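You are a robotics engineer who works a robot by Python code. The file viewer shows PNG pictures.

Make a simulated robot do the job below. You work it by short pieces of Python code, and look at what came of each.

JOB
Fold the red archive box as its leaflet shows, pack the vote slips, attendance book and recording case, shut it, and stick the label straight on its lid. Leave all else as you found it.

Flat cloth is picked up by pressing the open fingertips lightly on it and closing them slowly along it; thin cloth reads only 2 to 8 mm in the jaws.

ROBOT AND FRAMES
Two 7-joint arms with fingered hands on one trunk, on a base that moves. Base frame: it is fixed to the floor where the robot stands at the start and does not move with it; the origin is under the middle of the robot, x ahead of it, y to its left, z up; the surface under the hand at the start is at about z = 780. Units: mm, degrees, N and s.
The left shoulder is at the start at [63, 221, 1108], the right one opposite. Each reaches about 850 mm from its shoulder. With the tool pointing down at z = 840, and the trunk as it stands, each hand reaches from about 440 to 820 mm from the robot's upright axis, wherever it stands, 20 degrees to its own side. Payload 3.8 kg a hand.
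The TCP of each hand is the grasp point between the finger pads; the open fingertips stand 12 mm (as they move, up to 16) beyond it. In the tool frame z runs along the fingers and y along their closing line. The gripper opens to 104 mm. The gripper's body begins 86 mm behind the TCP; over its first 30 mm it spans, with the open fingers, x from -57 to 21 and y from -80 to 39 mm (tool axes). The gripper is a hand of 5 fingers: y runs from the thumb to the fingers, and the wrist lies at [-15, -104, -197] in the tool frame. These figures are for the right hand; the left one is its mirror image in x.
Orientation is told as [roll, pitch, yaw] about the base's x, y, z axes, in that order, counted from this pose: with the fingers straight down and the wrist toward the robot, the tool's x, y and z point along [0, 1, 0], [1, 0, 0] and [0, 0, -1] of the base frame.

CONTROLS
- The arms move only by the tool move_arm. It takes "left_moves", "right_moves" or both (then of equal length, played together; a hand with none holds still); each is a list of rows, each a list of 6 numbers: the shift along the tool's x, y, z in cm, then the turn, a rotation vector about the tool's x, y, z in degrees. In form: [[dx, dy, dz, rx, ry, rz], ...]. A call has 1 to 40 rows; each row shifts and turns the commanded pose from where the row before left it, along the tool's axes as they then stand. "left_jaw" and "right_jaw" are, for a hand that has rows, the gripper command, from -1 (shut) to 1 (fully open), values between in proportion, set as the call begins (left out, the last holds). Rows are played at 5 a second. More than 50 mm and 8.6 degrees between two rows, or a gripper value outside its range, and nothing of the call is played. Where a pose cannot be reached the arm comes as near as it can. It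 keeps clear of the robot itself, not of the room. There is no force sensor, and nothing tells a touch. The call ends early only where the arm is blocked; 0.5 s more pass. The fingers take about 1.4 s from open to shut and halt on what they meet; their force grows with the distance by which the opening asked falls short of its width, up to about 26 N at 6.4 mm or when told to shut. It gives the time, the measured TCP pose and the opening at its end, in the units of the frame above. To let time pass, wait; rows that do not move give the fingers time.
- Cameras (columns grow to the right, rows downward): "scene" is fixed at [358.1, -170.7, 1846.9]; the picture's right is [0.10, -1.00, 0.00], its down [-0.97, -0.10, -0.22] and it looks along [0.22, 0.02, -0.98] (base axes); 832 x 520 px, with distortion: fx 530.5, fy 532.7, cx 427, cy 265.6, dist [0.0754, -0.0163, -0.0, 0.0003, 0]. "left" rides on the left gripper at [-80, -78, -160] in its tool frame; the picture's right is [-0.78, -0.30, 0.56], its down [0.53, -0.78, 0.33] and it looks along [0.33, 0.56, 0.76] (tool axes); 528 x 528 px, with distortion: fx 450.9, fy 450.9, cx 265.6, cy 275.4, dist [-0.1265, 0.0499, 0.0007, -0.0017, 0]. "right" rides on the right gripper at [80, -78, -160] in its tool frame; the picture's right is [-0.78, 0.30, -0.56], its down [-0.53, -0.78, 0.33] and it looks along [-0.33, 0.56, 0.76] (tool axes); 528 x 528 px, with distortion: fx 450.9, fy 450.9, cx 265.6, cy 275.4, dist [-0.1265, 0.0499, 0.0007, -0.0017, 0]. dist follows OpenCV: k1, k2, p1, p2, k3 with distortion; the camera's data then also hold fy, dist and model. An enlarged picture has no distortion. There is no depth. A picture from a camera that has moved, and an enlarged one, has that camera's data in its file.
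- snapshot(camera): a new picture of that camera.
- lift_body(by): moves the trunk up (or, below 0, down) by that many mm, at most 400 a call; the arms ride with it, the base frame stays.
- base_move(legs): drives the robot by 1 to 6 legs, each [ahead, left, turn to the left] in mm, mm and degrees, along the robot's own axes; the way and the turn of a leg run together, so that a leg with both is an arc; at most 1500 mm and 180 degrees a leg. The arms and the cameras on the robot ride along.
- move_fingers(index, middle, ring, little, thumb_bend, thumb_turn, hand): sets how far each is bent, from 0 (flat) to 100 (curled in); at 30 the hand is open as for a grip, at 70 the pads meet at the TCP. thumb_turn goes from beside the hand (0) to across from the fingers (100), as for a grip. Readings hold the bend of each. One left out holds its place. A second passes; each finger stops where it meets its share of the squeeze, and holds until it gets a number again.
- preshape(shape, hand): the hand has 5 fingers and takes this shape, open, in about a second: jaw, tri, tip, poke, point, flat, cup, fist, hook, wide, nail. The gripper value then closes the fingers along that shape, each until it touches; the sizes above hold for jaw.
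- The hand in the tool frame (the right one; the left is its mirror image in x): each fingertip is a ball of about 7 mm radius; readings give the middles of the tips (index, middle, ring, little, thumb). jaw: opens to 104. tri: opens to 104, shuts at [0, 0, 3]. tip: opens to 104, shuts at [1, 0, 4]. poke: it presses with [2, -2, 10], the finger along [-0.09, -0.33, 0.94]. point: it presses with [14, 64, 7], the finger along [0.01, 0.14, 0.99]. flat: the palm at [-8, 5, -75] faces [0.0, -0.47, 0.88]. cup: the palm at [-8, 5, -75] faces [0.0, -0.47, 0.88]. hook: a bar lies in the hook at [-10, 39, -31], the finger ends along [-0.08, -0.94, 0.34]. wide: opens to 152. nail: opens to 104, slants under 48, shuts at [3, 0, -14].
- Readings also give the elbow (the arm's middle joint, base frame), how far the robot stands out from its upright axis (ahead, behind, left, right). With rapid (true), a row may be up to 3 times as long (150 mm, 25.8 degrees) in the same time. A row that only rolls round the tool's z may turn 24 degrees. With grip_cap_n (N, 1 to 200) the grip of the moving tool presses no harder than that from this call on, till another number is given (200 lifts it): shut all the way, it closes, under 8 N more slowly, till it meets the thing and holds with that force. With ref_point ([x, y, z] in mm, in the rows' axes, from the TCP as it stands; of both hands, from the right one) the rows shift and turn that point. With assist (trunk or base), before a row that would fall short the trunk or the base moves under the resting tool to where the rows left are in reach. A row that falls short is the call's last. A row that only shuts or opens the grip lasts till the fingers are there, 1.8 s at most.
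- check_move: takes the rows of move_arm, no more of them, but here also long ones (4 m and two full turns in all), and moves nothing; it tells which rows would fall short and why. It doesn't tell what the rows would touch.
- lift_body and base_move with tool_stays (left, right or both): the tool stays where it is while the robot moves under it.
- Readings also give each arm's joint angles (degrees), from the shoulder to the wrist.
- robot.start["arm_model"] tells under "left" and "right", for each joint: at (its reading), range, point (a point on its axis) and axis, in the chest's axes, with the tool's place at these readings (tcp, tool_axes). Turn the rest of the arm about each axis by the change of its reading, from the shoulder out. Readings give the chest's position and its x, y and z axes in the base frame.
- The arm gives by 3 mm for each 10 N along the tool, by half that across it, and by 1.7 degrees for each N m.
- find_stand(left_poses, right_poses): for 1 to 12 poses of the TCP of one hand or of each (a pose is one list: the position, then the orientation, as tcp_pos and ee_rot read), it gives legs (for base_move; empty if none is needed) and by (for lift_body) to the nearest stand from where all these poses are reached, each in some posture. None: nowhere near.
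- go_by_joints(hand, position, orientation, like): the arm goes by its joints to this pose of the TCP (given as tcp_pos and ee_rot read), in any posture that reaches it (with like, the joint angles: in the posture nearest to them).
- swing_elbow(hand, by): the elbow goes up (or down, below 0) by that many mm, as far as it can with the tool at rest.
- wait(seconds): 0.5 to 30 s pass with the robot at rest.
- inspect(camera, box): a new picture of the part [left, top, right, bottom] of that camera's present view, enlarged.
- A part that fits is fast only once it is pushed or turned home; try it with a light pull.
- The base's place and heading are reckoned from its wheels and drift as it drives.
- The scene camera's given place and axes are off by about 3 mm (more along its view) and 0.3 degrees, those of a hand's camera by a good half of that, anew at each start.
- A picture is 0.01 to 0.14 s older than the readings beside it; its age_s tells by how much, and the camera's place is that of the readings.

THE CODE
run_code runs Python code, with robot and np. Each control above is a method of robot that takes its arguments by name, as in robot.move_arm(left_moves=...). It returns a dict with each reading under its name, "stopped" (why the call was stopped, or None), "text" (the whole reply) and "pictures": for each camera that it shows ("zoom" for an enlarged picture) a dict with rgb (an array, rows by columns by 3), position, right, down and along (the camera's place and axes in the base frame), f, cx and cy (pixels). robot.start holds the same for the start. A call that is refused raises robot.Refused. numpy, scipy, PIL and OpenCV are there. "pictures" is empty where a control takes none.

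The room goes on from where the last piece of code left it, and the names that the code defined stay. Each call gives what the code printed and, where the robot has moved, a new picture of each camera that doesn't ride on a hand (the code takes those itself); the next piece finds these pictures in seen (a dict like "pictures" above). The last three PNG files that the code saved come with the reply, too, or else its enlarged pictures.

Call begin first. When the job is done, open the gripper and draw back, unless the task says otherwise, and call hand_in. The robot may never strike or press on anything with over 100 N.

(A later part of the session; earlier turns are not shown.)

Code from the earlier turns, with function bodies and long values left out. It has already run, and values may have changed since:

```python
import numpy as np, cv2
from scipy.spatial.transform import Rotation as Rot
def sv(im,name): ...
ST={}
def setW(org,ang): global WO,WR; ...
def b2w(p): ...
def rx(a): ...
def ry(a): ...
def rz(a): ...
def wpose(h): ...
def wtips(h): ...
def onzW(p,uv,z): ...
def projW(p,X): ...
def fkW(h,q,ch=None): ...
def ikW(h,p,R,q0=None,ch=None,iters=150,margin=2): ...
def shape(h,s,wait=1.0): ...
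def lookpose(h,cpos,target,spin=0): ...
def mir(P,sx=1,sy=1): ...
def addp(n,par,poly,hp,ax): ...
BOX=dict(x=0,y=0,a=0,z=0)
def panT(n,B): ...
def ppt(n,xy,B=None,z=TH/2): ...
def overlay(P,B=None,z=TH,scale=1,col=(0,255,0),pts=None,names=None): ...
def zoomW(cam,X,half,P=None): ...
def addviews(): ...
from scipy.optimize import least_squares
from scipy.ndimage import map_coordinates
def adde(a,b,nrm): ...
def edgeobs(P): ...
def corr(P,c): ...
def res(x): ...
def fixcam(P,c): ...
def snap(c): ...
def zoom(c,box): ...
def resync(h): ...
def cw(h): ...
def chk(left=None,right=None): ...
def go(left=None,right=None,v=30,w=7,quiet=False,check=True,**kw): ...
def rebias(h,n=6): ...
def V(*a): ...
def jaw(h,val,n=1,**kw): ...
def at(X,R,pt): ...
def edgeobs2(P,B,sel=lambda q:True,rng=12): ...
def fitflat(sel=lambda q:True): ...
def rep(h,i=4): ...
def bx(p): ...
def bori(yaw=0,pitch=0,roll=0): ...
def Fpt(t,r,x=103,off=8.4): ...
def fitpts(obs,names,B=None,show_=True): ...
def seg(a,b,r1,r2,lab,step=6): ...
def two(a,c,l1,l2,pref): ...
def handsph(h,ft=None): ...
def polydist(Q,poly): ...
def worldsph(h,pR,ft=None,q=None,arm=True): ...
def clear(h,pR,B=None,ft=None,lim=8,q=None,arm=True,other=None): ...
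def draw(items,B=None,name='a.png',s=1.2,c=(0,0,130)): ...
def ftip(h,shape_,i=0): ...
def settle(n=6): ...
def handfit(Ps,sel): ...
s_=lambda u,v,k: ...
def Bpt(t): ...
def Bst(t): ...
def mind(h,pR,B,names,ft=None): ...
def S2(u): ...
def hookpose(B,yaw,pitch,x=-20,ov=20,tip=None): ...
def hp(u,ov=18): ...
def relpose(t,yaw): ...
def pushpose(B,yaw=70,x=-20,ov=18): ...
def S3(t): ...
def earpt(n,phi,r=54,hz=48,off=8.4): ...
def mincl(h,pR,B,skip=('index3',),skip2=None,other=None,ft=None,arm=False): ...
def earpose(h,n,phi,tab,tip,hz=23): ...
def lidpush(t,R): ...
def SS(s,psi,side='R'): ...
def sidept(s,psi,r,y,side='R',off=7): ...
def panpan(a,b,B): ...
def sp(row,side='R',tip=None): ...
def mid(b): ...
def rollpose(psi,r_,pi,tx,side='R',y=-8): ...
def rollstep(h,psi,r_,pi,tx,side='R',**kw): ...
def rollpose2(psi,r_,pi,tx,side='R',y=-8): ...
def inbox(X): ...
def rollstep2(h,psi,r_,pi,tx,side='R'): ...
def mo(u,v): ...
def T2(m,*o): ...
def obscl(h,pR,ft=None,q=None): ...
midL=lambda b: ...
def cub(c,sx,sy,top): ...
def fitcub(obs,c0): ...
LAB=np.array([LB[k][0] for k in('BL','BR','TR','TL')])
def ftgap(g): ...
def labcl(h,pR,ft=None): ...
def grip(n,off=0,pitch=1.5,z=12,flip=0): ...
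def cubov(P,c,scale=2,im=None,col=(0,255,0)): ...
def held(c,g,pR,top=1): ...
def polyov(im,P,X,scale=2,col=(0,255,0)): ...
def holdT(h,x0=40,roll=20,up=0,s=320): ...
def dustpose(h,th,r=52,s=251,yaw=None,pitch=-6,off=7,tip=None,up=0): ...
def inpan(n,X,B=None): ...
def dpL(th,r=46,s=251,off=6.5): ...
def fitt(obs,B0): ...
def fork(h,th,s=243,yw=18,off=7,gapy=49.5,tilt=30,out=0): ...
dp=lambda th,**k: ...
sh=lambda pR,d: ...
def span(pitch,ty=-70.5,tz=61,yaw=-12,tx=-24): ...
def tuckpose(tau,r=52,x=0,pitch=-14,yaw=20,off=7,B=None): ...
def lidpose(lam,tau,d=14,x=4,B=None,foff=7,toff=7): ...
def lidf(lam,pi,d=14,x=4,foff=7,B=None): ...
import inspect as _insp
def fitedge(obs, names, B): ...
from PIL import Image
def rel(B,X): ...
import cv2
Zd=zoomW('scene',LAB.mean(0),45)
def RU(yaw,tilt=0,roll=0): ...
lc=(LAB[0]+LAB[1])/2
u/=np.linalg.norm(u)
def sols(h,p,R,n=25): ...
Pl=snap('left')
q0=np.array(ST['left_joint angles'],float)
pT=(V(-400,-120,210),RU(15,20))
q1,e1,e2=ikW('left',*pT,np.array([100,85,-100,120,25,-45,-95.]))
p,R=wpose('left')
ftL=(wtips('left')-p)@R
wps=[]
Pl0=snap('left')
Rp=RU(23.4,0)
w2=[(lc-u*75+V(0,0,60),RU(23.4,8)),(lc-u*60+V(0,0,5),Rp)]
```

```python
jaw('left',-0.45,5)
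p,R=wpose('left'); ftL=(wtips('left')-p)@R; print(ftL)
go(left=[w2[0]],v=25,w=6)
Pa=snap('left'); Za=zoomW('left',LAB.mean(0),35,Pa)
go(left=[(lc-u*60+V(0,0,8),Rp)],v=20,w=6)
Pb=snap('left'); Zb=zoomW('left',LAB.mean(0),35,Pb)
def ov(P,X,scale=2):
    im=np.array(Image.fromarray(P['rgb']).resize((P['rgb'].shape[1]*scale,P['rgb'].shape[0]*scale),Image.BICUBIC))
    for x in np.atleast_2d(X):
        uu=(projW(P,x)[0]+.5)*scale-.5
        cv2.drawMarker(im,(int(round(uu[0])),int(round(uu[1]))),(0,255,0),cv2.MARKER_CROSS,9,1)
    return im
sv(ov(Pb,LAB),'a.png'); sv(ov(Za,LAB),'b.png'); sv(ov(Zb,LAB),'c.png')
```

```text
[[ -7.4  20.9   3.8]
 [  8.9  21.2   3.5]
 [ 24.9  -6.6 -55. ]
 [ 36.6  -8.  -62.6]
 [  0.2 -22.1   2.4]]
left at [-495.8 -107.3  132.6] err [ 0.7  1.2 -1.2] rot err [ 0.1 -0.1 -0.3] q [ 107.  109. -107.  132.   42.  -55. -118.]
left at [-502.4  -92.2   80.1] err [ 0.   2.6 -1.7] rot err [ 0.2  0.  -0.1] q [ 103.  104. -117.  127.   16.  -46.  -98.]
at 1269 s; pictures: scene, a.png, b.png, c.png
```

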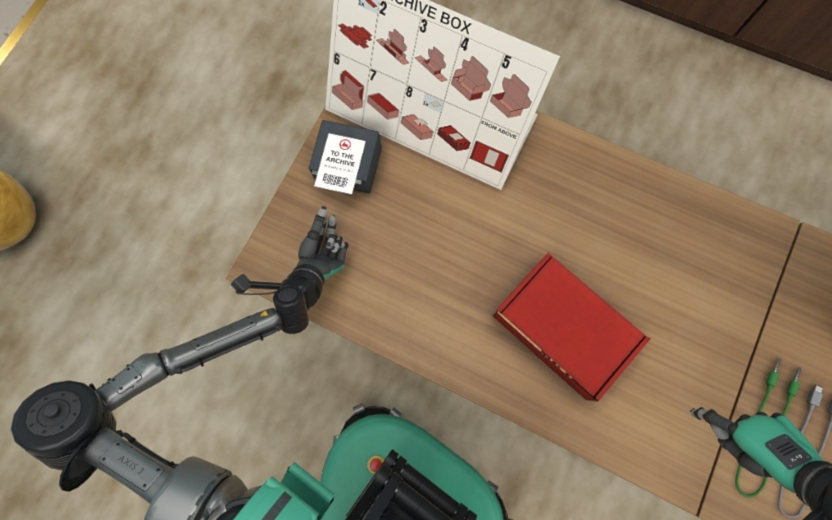

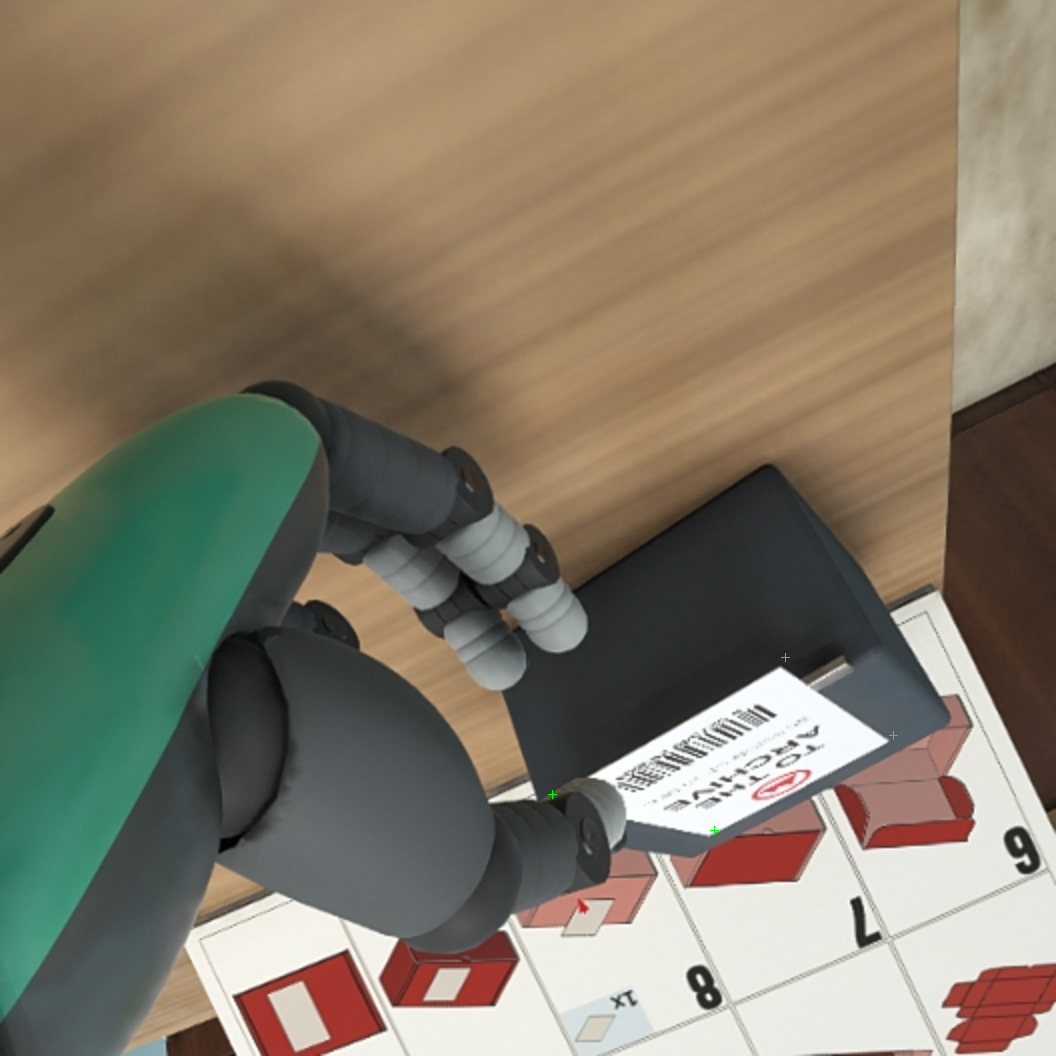

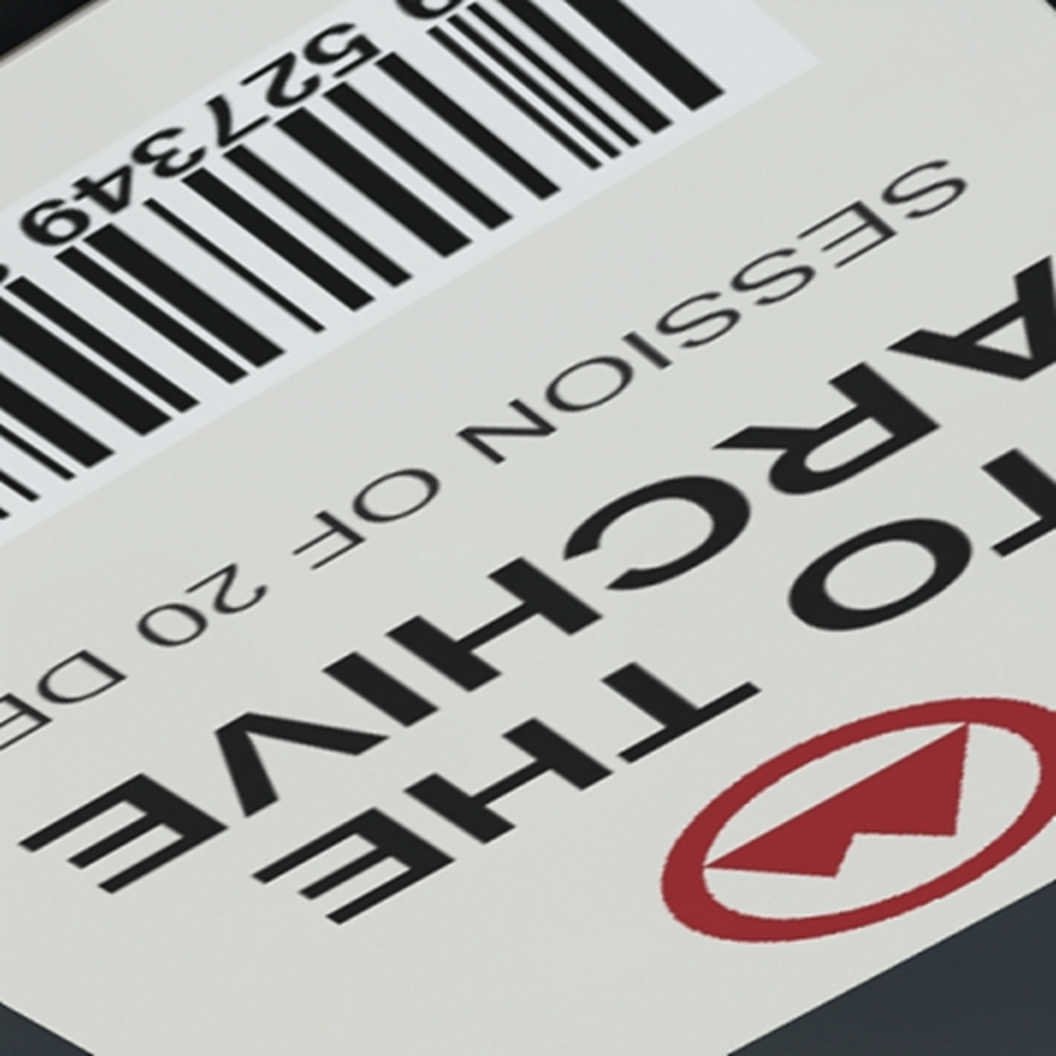

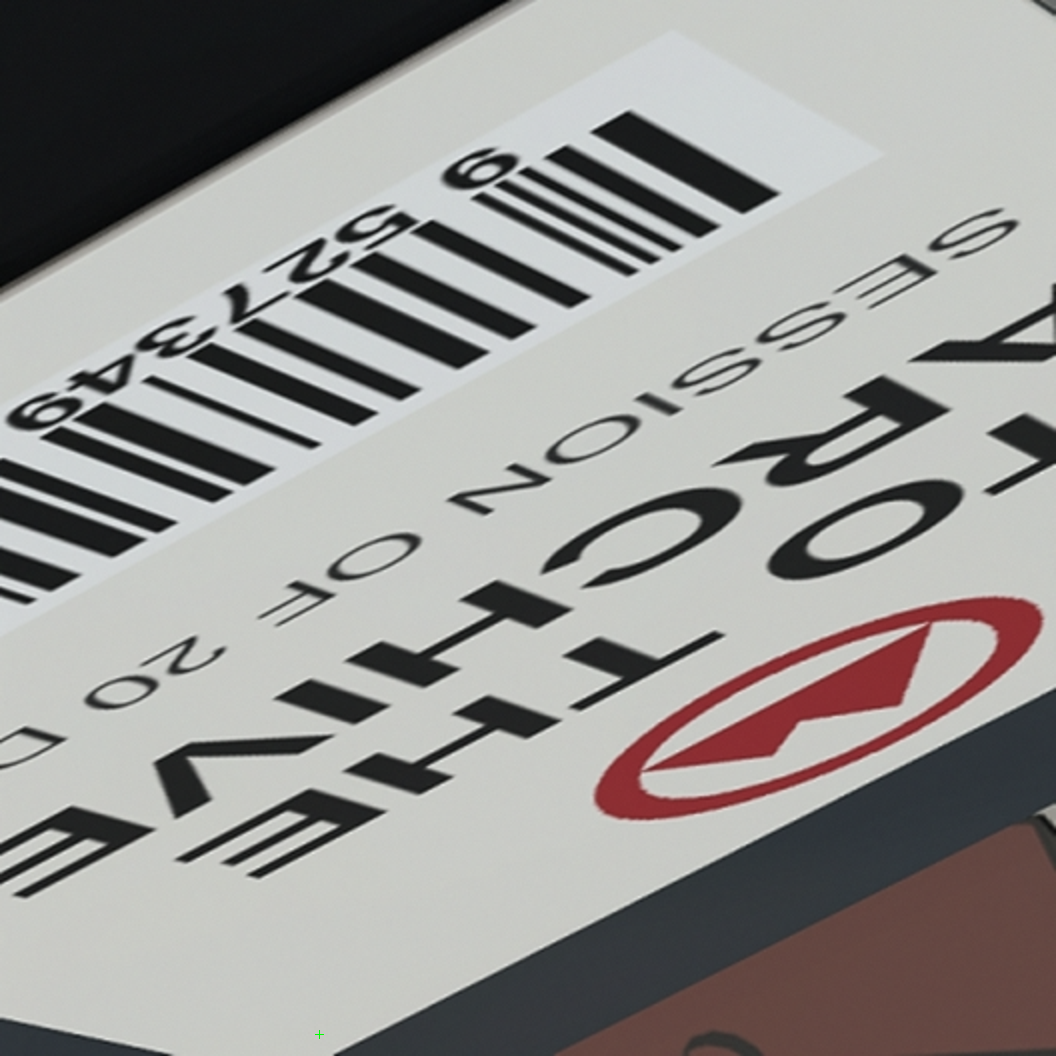

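```python
LW,LL=76.2,114.3
def labcorn(x,W=None,L=None):
    W=W or LW; L=L or LL
    R=rz(x[3])@rx(x[4])@ry(x[5])
    return np.array([(-W/2,-L/2,0),(W/2,-L/2,0),(W/2,L/2,0),(-W/2,L/2,0)])@R.T+np.array(x[:3])
def labedges(P,C,rad=10,n=24,thr=40,skip=()):
    img=P['rgb'].astype(float); G=img[...,1:].mean(2) # green+blue
    out=[]; cen=projW(P,C.mean(0))[0]
    for k in range(4):
        if k in skip: continue
        a,b=C[k],C[(k+1)%4]
        for t in np.linspace(.06,.94,n):
            U=projW(P,np.array([a+(b-a)*t,a+(b-a)*(t+.01)])); d=U[1]-U[0]; d/=np.linalg.norm(d); nn=V(-d[1],d[0],0)[:2]
            if nn@(U[0]-cen)<0: nn=-nn
            s=np.arange(-rad,rad+.01,.25); Q=U[0]+s[:,None]*nn
            if Q.min()<1 or Q[:,0].max()>G.shape[1]-2 or Q[:,1].max()>G.shape[0]-2: continue
            pr=map_coordinates(G,[Q[:,1],Q[:,0]],order=1); g=pr[:-8]-pr[8:]
            ok=np.where((g>thr)&(pr[:-8]>150))[0]
            if len(ok)==0: continue
            i=ok[np.argmax(g[ok]+0.0)]
            j0,j1=max(i-4,0),min(i+5,len(g)); w=np.maximum(g[j0:j1]-g[i]*.6,0); ss=(s[4:-4][j0:j1]*w).sum()/w.sum()
            out.append((P,U[0]+ss*nn,k))
    return out
def pixray(P,uv):
    c=b2w(P['position']); X=onzW(P,uv,c[2]-100.0); d=np.array(X,float).ravel()-c; d/=np.linalg.norm(d)
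    if d@(np.array(P['along'])@WR)<0: d=-d
    return c,d
def labfit(E,x0,free=(0,1,2,3,4,5),size=False):
    rays=[pixray(P,uv) for P,uv,k in E]; cs=np.array([r[0] for r in rays]); ds=np.array([r[1] for r in rays]); ks=np.array([e[2] for e in E])
    x0=np.array(x0,float)
    def f(y):
        x=x0.copy(); x[list(free)]=y[:len(free)]; C=labcorn(x,*(y[len(free):] if size else ()))
        a=C[ks]; e=C[(ks+1)%4]-a; nrm=np.cross(e,ds); nrm/=np.linalg.norm(nrm,axis=1)[:,None]
        return ((a-cs)*nrm).sum(1)
    s=least_squares(f,np.r_[x0[list(free)],[LW,LL] if size else []],loss='soft_l1',f_scale=.3)
    x=x0.copy(); x[list(free)]=s.x[:len(free)]
    print('label',np.round(x,2).tolist(),'size',s.x[len(free):],'n',np.bincount(ks,minlength=4),'med res %.2f'%np.median(abs(s.fun)))
    return x
def labov(P,x,E=(),scale=2):
    im=np.array(Image.fromarray(P['rgb']).resize((P['rgb'].shape[1]*scale,P['rgb'].shape[0]*scale),Image.BICUBIC)); C=labcorn(x)
    for k in range(4):
        U=(projW(P,np.linspace(C[k],C[(k+1)%4],20))+.5)*scale-.5
        cv2.polylines(im,[np.round(U*16).astype(np.int32)],False,(0,255,0),1,cv2.LINE_AA,4)
    for Q,uv,k in E:
        if Q is P: cv2.circle(im,tuple(int(round(t)) for t in (uv+.5)*scale-.5),2,(255,0,255),-1)
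    return im
x0=np.r_[LAB.mean(0),23.4,0,0]
for it,rad in enumerate((9,4)):
    E=sum([labedges(P,labcorn(x0),rad) for P in (Pl0,Pa,Pb)],[])
    x0=labfit(E,x0,size=False)
labfit(E,x0,size=True)
for P in (Pa,Pb): labfit([e for e in E if e[0] is P],x0)
Es=labedges(Zd,labcorn(x0),14); labfit(Es,x0,free=(0,1,3),size=True); labfit(E+Es,x0)
print(labcorn(x0))
sv(labov(Pa,x0,E),'a.png'); sv(labov(Pb,x0,E),'b.png')
```

```text
label [-546.88, 12.71, 75.62, 23.29, 0.37, -0.11] size [] n [69 65 60 54] med res 0.14
label [-546.87, 12.65, 75.65, 23.28, 0.34, -0.12] size [] n [68 62 61 57] med res 0.13
label [-546.85, 12.59, 75.63, 23.52, 0.53, 0.13] size [ 76.8 113.7] n [68 62 61 57] med res 0.13
label [-547.16, 11.0, 76.44, 23.4, 0.09, 0.05] size [] n [24 24 24 24] med res 0.03
label [-546.05, 10.41, 76.38, 23.4, 0.26, -0.02] size [] n [20 14 24 24] med res 0.03
label [-548.03, 13.03, 75.65, 23.24, 0.34, -0.12] size [ 76.1 113.8] n [24 24 24 24] med res 0.02
label [-547.4, 12.9, 75.55, 23.37, 0.39, -0.19] size [] n [92 86 85 81] med res 0.25
[[-559.3  -54.9   75.2]
 [-489.3  -24.8   75.4]
 [-534.5   80.2   76.1]
 [-604.5   50.1   75.9]]
at 1269 s; pictures: a.png, b.png
```

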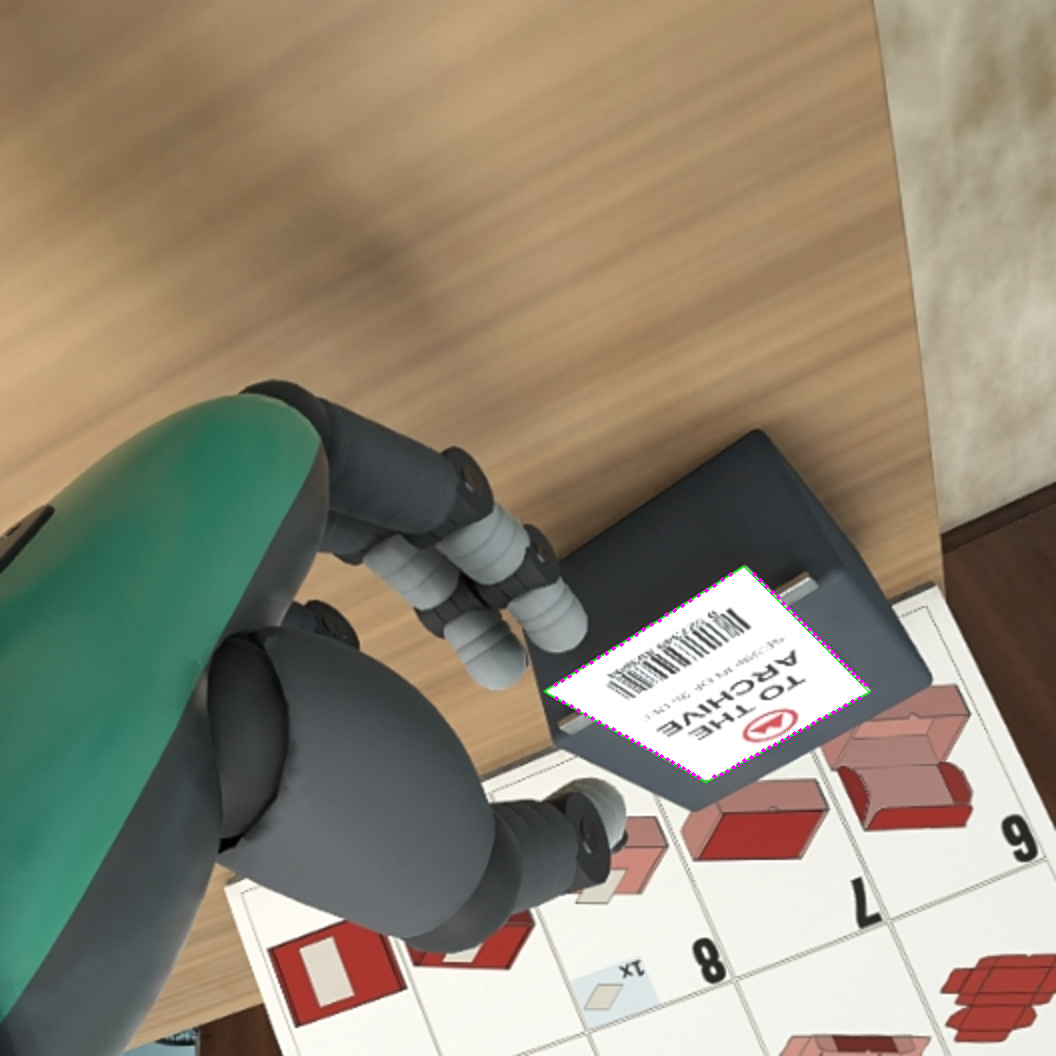

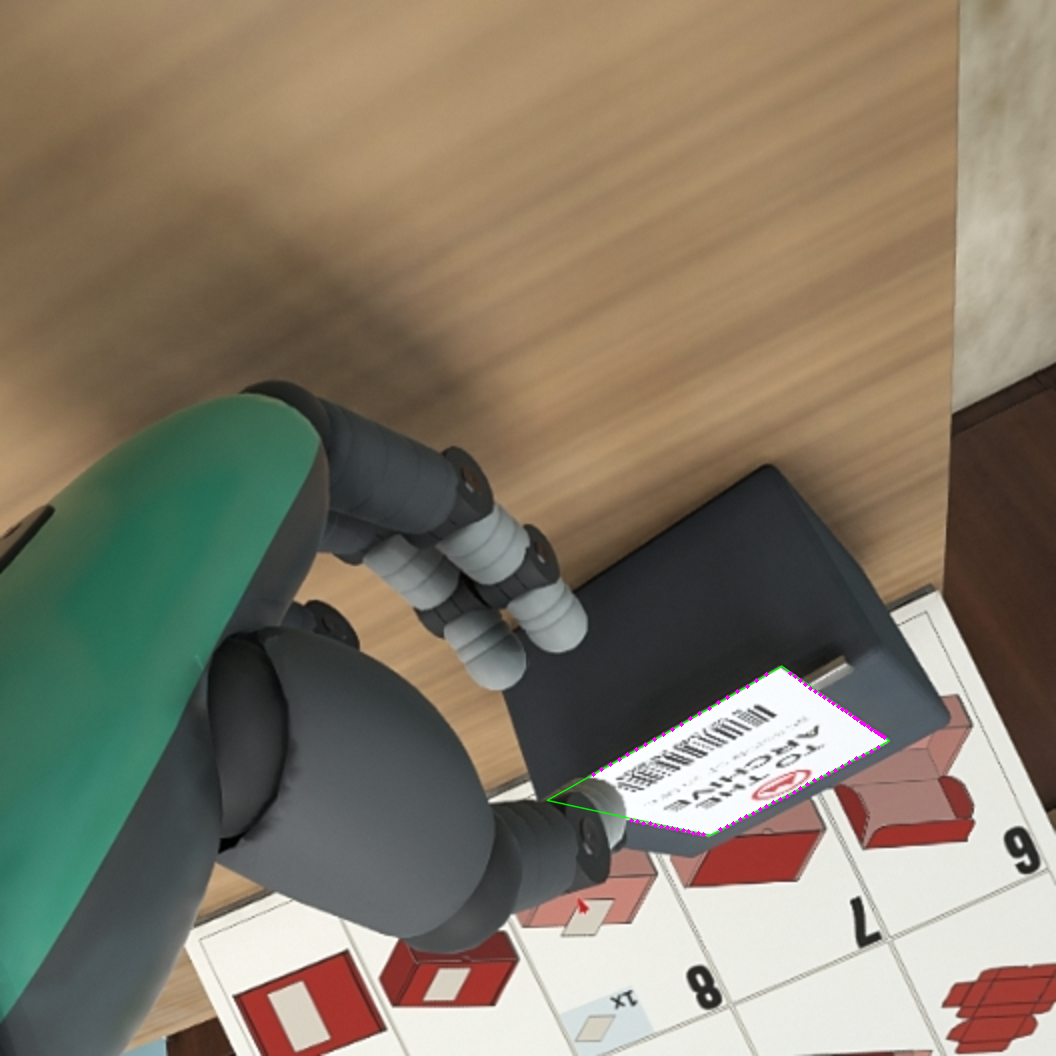

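```python
XL=np.array([-546.8,11.3,76.0,23.4,0,0]); XL0=XL.copy()
u=rz(23.4)@V(0,1,0); lc=XL[:3]-u*LL/2-V(0,0,0.5)
def goto(h,pR,n=2,tol=0.7,v=8,**kw):
    go(**{h:[pR]},v=v,quiet=True,**kw)
    for i in range(n):
        p,R=wpose(h); e=pR[0]-p
        if np.linalg.norm(e)<tol: break
        c=cw(h); go(**{h:[(c[0]+e*0.8,c[1])]},v=v,quiet=True)
    p,R=wpose(h); print(h,'at',p,'off',p-pR[0],'rot',np.degrees(Rot.from_matrix(R@pR[1].T).as_rotvec()))
go(left=[(lc-u*25+V(0,0,2),Rp)],v=12)
goto('left',(lc+u*7.5,Rp))
Pc=snap('left'); E=labedges(Pc,labcorn(XL),8); x=labfit(E,XL)
def labtool(h,x):
    p,R=wpose(h); C=(labcorn(x)-p)@R; return C
print(labtool('left',x))
sv(labov(Pc,x,E),'a.png')
Z=zoomW('scene',XL[:3]-u*40,45); sv(Z['rgb'],'b.png')
```

```text
left at [-513.7  -62.3   74.7] err [ 0.5  1.8 -2.8] rot err [ 0.   0.  -0.3] q [ 103.   97. -119.  119.   16.  -44.  -95.]
left at [-526.6  -32.1   71.5] err [ 0.5  2.2 -4. ] rot err [-0.   0.  -0.2] q [ 103.   92. -118.  112.   19.  -41.  -95.]
left at [-527.   -33.8   75.7] off [0.1 0.5 0.2] rot [ 0.   0.  -0.2]
label [-547.41, 15.93, 74.26, 23.54, 0.81, 0.14] size [] n [18  9 24 24] med res 0.04
[[-37.    2.2  -3.6]
 [ 39.2   2.4  -3.2]
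 [ 38.7   0.7 111.1]
 [-37.5   0.6 110.7]]
at 1272 s; pictures: scene, a.png, b.png
```

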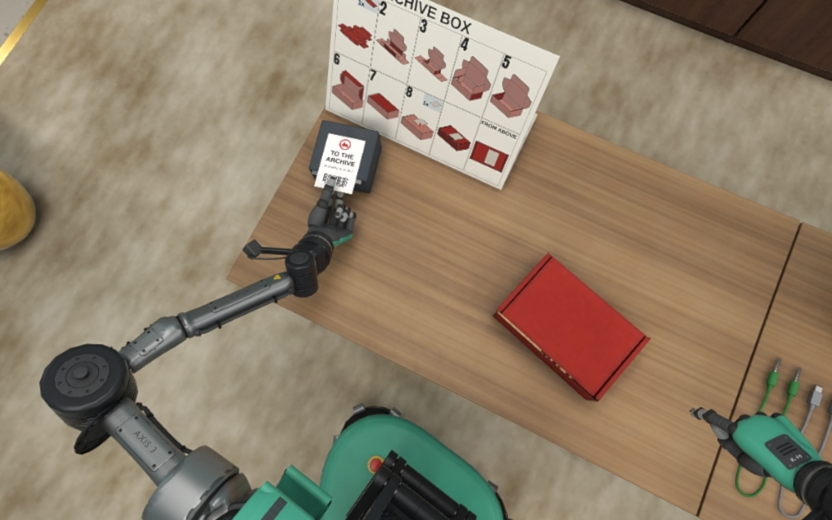

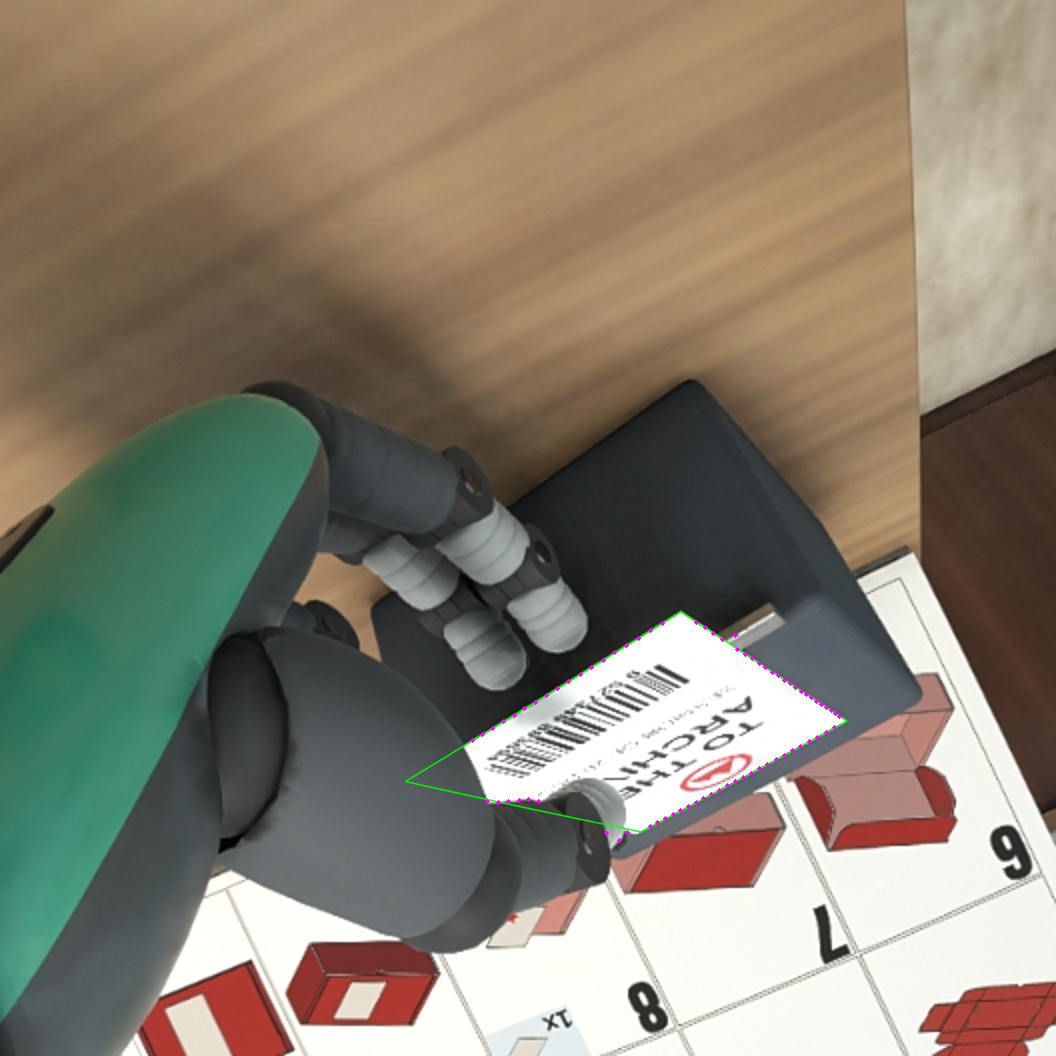

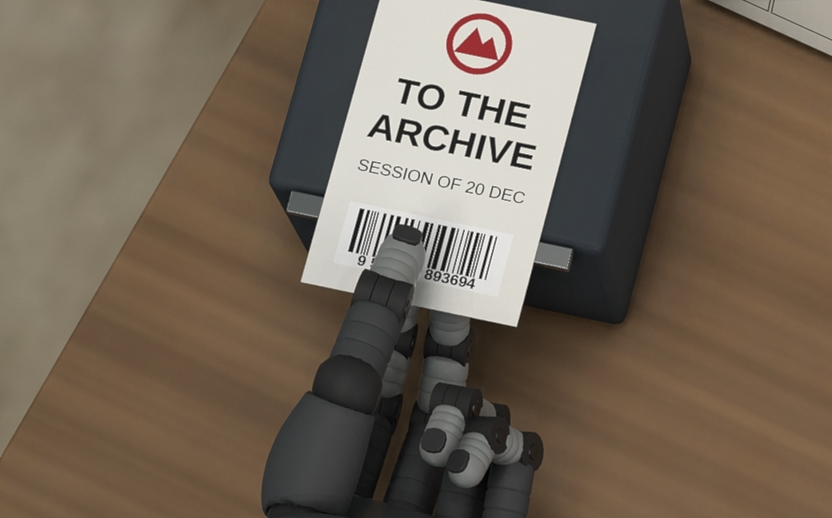

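```python
E=labedges(Pc,labcorn(XL),8,skip=(1,)); x=labfit(E,XL,free=(0,1,2,3)); print(labtool('left',x))
x=labfit(E,XL,free=(0,1,3)); print(labtool('left',x))
goto('left',(lc+u*9-V(0,0,0.4),Rp))
assert ST['left_shape']=='tri'
jaw('left',-1,10,grip_cap_n=6)
print(ST['left_fingertips'],ST['left_bend'],ST['left_finger_gap'],wpose('left')[0])
Pc=snap('left'); E=labedges(Pc,labcorn(XL),8,skip=(1,)); x=labfit(E,XL); print(labtool('left',x))
sv(labov(Pc,XL,E),'a.png')
Z=zoomW('scene',XL[:3]-u*10,45); sv(labov(Z,XL,scale=1),'b.png')
```

```text
label [-545.98, 8.84, 77.15, 23.19, 0.0, 0.0] size [] n [18  0 24 24] med res 0.03
[[-38.8  -1.4 -10.4]
 [ 37.4  -1.4 -10.5]
 [ 37.5  -1.4 103.8]
 [-38.7  -1.4 103.9]]
label [-546.49, 11.57, 76.0, 23.24, 0.0, 0.0] size [] n [18  0 24 24] med res 0.24
[[-38.1  -0.3  -7.7]
 [ 38.1  -0.3  -7.8]
 [ 38.1  -0.3 106.5]
 [-38.1  -0.3 106.6]]
left at [-527.5  -33.2   76.4] off [ 0.2 -0.3  1.3] rot [ 0.   0.  -0.2]
[[-8.3, 6.4, 4.3], [8.2, 6.2, 4.1], [24.5, -4.9, -65.2], [37.1, -4.8, -69.3], [-0.4, -5.9, 3.1]] [70.0, 70.0, 100.0, 100.0, 70.0, 100.0] 0.0 [-527.2  -33.    76.4]
label [-510.86, -161.71, 143.54, 12.65, -17.31, -0.39] size [] n [12  0  8 18] med res 0.04
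[[ -83.6  -83.9 -171.2]
 [  -8.7  -84.4 -185.2]
 [  11.6  -50.4  -78. ]
 [ -63.3  -49.9  -64. ]]
at 1277 s; pictures: scene, a.png, b.png
```

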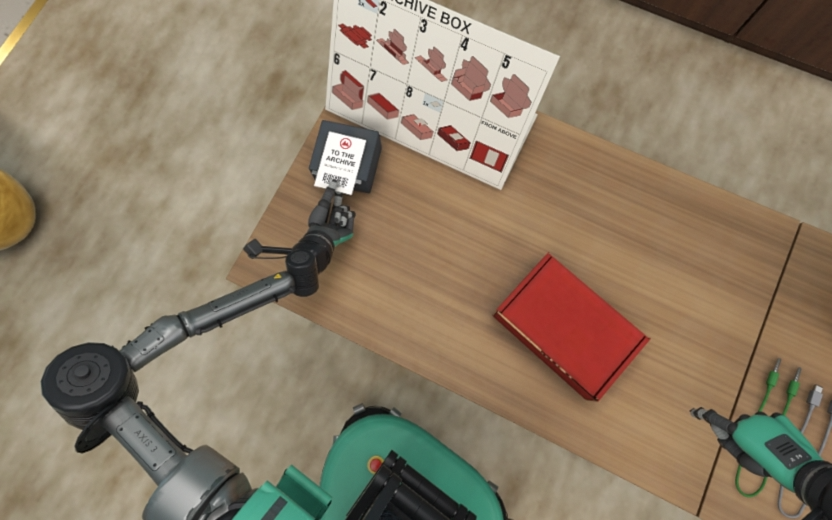

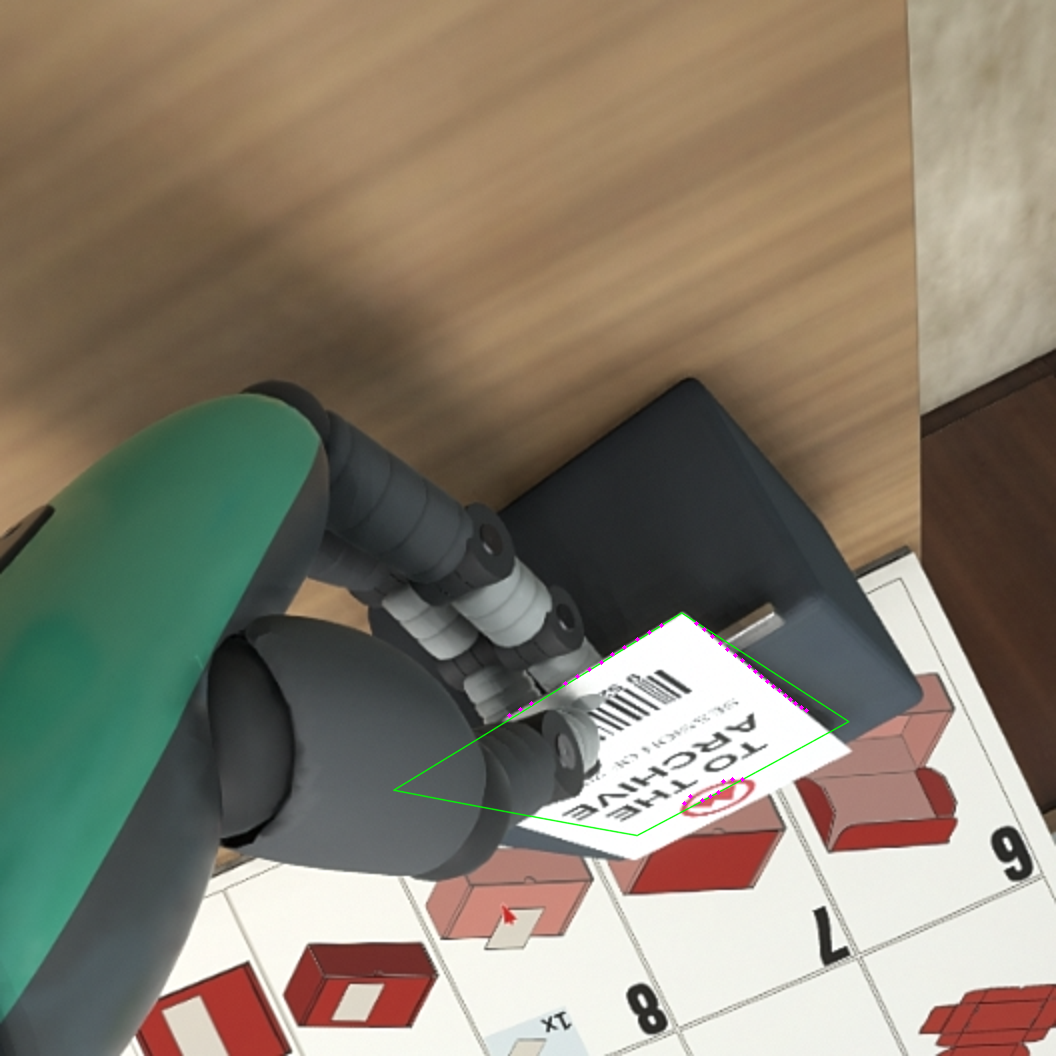

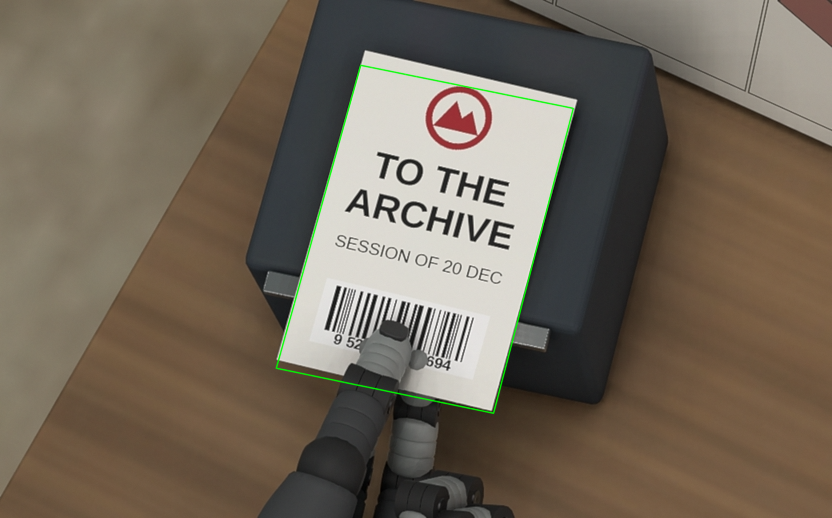

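```python
x=XL.copy(); x[4]=5; x[2]+=4
for rad in (8,3):
    E=labedges(Pc,labcorn(x),rad,skip=(1,))+labedges(Z,labcorn(x),rad*2); x=labfit(E,x)
print(labtool('left',x))
c=cw('left'); go(left=[(c[0]+V(0,0,8)-u*2,c[1]),(c[0]+V(0,0,30)-u*15,c[1])],v=4)
print(ST['left_fingertips'],ST['left_bend'])
x[:3]+=wpose('left')[0]-V(-527.2,-33,76.4)
Pc=snap('left'); Z=zoomW('scene',x[:3],50)
for rad in (8,3):
    E=labedges(Pc,labcorn(x),rad,skip=(1,))+labedges(Z,labcorn(x),rad*2); x=labfit(E,x)
print(labtool('left',x))
sv(labov(Pc,x,E),'a.png'); sv(labov(Z,x,E,scale=1),'b.png')
```

```text
label [-546.66, 13.1, 79.29, 21.9, 4.01, 0.86] size [] n [28 24 47 48] med res 0.21
label [-546.62, 13.09, 79.43, 21.92, 3.89, 0.86] size [] n [27 24 45 48] med res 0.19
[[-39.1   0.3  -6.1]
 [ 37.1   1.4  -7.9]
 [ 40.   -6.3 106.1]
 [-36.2  -7.5 107.9]]
left at [-520.7  -47.5  106.1] err [ 1.   1.5 -1.2] rot err [-0.1 -0.  -0.1] q [ 104.   97. -114.  118.   25.  -45. -103.]
[[-8.3, 6.4, 4.3], [8.2, 6.2, 4.1], [24.5, -4.9, -65.2], [37.1, -4.8, -69.3], [-0.4, -5.9, 3.1]] [70.0, 70.0, 100.0, 100.0, 70.0, 100.0]
label [-539.2, -2.42, 111.67, 21.98, 3.6, 0.88] size [] n [27 24 38 48] med res 0.21
label [-538.95, -2.63, 112.71, 21.85, 3.0, 0.31] size [] n [16 24 34 48] med res 0.09
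[[-38.5  -3.8  -7.6]
 [ 37.6  -3.4  -9.6]
 [ 40.6  -9.6 104.5]
 [-35.5 -10.  106.5]]
at 1279 s; pictures: scene, a.png, b.png
```

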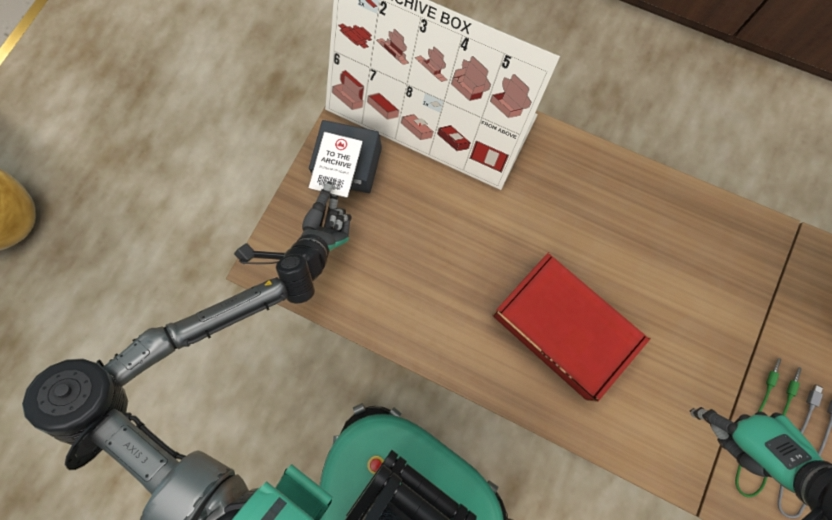

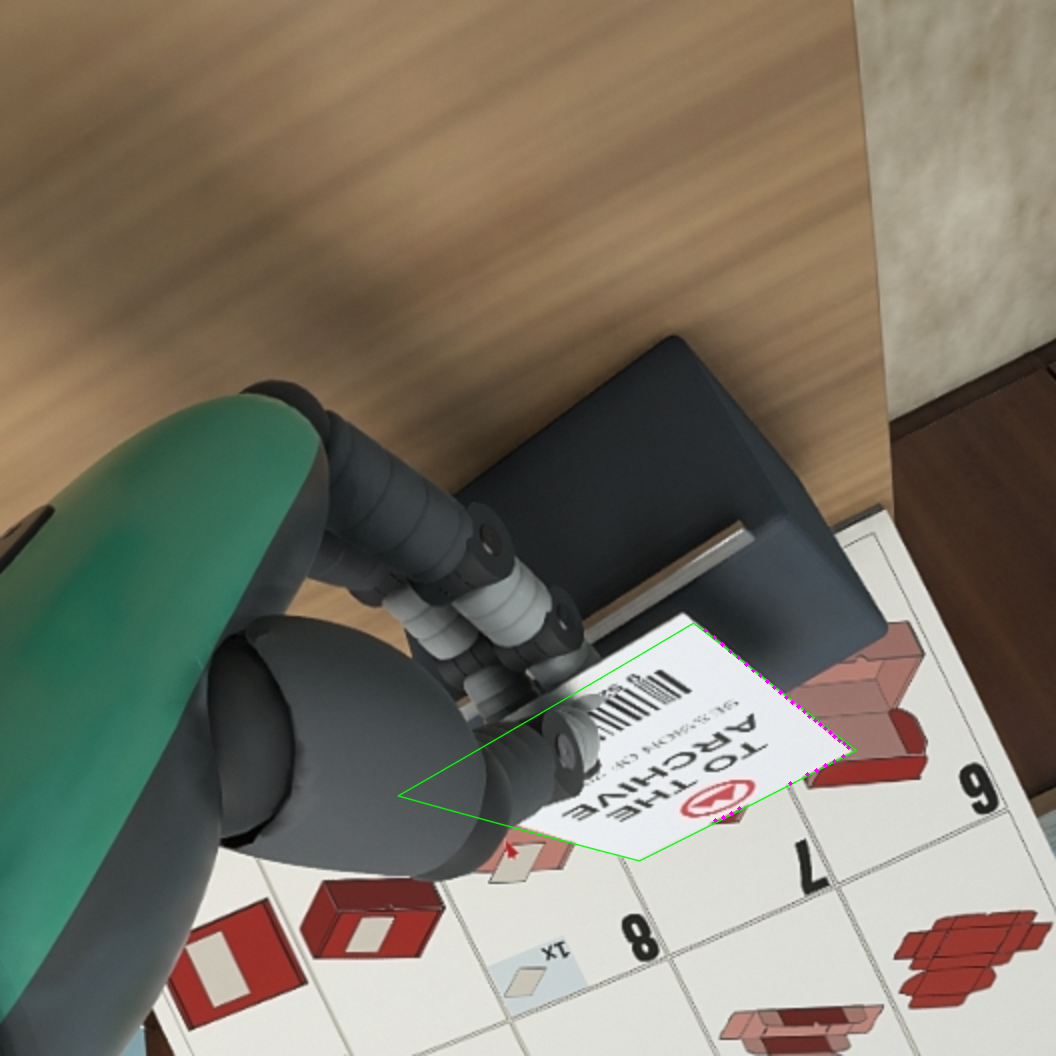

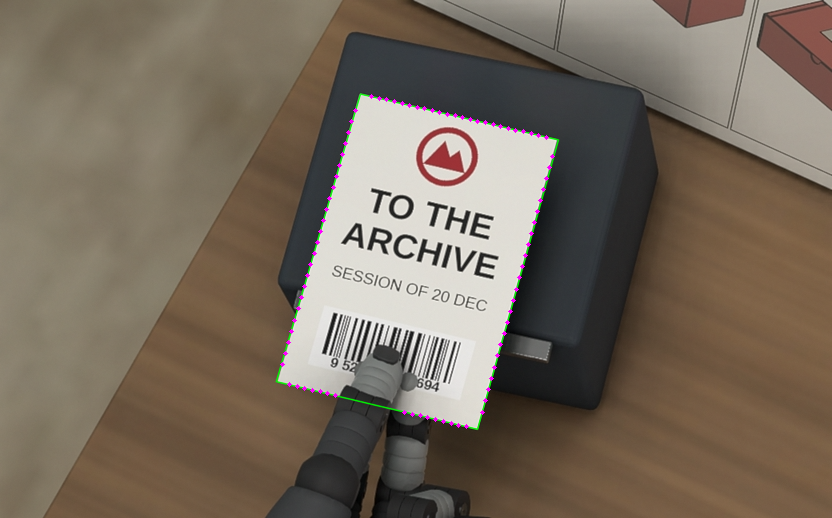

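```python
CT=np.array([[-39.1,0.3,-6.1],[37.1,1.4,-7.9],[40.,-6.3,106.1],[-36.2,-7.5,107.9]])
def frameof(C):
    ex=(C[1]+C[2]-C[0]-C[3]); ex/=np.linalg.norm(ex); ey=(C[2]+C[3]-C[0]-C[1]); ey-=ex*(ex@ey); ey/=np.linalg.norm(ey)
    return C.mean(0),np.c_[ex,ey,np.cross(ex,ey)]
def labx(C):
    c,R=frameof(C); e=Rot.from_matrix(R).as_euler('ZXY',degrees=True); return np.r_[c,e]
def labW(h='left'):
    p,R=wpose(h); return CT@R.T+p
def placepose(th,dz=0,dx=0,dy=0,dyaw=0,zl=74.8):
    c,RL=frameof(CT); far=(CT[2]+CT[3])/2
    Rw=rz(BOX['a']+dyaw)@rx(-th); R=Rw@RL.T
    return at(bx((19.4+dx,57.1+dy,zl+dz)),R,far)
print(labx(labW()), np.abs(labcorn(labx(labW()))-labW()).max())
p,R=wpose('left'); ftL=(wtips('left')-p)@R
BOX['lid']=90.0
for th in (12,14,16,18,20,22):
    pR=placepose(th); print(th,inbox(pR[0]),clear('left',pR,BOX,ftL,lim=10))
wps=[(V(-490,-55,150),RU(18,6)),(V(-400,-20,160),RU(8,15)),(V(-250,-5,165),RU(0,18)),(V(-100,-15,160),RU(-5,20)),placepose(18,25)]
for w_ in wps: print(labcl('left',w_,ftL),(CT@w_[1].T+w_[0])[2:].ravel(),clear('left',w_,BOX,ftL,lim=30))
print(chk(left=wps))
```

```text
[-540.1   -1.4  109.1   21.9    3.8    0.9] 0.05566984803647301
12 [ 20.1 -47.7  97.5] F/middle2:-7 T/middle2:-4 lid/middle2:-4 F/middle1:1 T/middle1:3 lid/middle1:3 lid/middle3:3 F/index2:6 F/middle3:8  q[100, 22, -102, 111, 47, -77, -88]
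14 [ 20.1 -46.9 101.1] F/middle2:-4 T/middle2:0 lid/middle2:0 F/middle1:1 T/middle1:3 lid/middle1:3 lid/middle3:7  q[101, 22, -101, 110, 51, -77, -89]
16 [ 20.1 -45.9 104.7] F/middle2:0 F/middle1:3 T/middle2:4 lid/middle2:4 T/middle1:6 lid/middle1:6  q[102, 22, -101, 109, 54, -77, -91]
18 [ 20.1 -44.8 108.3] F/middle2:4 F/middle1:6 T/middle2:8 lid/middle2:8 T/middle1:9 lid/middle1:9  q[103, 21, -100, 108, 58, -77, -93]
20 [ 20.1 -43.5 111.8] F/middle1:9 F/middle2:9  q[103, 21, -99, 106, 61, -77, -95]
22 [ 20.1 -42.2 115.3]   q[104, 21, -98, 105, 64, -78, -97]
{'label': (63, 'middle2'), 'disp': (84, 'index3'), 'leaf': (183, 'middle3')} [-484.8   58.3  145.2 -557.8   36.6  146.2]   q[107, 100, -105, 123, 46, -51, -123]
{'label': (107, 'index3'), 'disp': (109, 'index3'), 'leaf': (163, 'thumb3')} [-374.9   88.7  138.6 -450.6   80.1  139.3]   q[110, 87, -102, 121, 61, -60, -130]
{'label': (239, 'index2'), 'disp': (236, 'index3'), 'leaf': (173, 'thumb3')} [-210.    97.9  138.2 -286.2   99.9  138.8]   q[111, 67, -102, 122, 62, -67, -118]
{'label': (334, 'elbow'), 'disp': (359, 'elbow'), 'leaf': (239, 'index3')} [ -51.3   83.   129.6 -127.    91.7  130.1]   q[110, 42, -100, 118, 62, -74, -104]
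{'label': (328, 'elbow'), 'disp': (349, 'elbow'), 'leaf': (333, 'index3')} [ 60.8  62.3  99.8 -14.8  71.6  99.8] F/middle1:28 F/middle2:28  q[105, 22, -98, 108, 61, -79, -94]
every row is in reach
at 1279 s; pictures: scene
```

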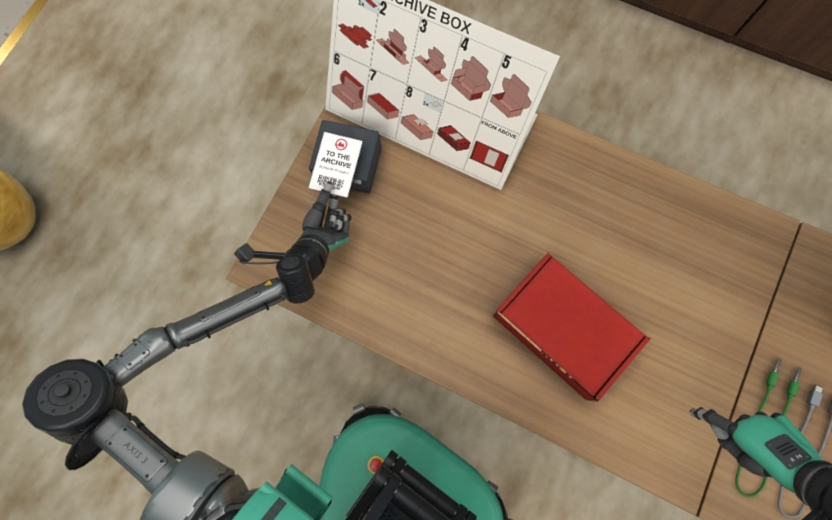

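```python
wps[-1]=placepose(19,25)
go(left=wps,v=18,w=3)
print(ST['left_fingertips'],ST['left_bend'])
x=labx(labW())
Pc=snap('left'); Z=zoomW('scene',bx((10,0,75)),62)
for rad in (6,3):
    E=labedges(Pc,labcorn(x),rad,skip=(1,))+labedges(Z,labcorn(x),rad*2); x=labfit(E,x)
print(labtool('left',x)); print(inbox(labcorn(x)))
im=labov(Pc,x,E); sv(im,'a.png'); sv(labov(Z,x,E,scale=1),'b.png'); sv(overlay(Pc,BOX,z=0,scale=2,names=['lid','F','PL','PR']),'c.png')
```

```text
left at [ 14.3 -34.6 134.9] err [ 2.9 -0.9 -0.2] rot err [ 0.3 -0.1 -0.3] q [106.  21. -99. 108.  62. -78. -94.]
[[-8.3, 4.8, 3.7], [8.7, 5.5, 3.7], [24.5, -4.9, -65.2], [37.1, -4.8, -69.3], [0.4, -6.1, 2.1]] [70.0, 70.0, 100.0, 100.0, 71.0, 100.0]
label [18.19, 11.4, 119.82, -6.78, -17.38, 0.24] size [] n [28 24 48 48] med res 0.20
label [17.99, 11.46, 119.79, -6.98, -17.33, -0.53] size [] n [28 24 48 24] med res 0.06
[[-40.2   1.3  -7.7]
 [ 35.9   1.6  -9.2]
 [ 38.2  -8.9 104.6]
 [-38.   -9.2 106.1]]
[[-16.9 -53.2 136.5]
 [ 59.3 -53.  137.1]
 [ 59.2  56.1 103.1]
 [-17.   55.9 102.4]]
at 1287 s; pictures: scene, a.png, b.png, c.png
```

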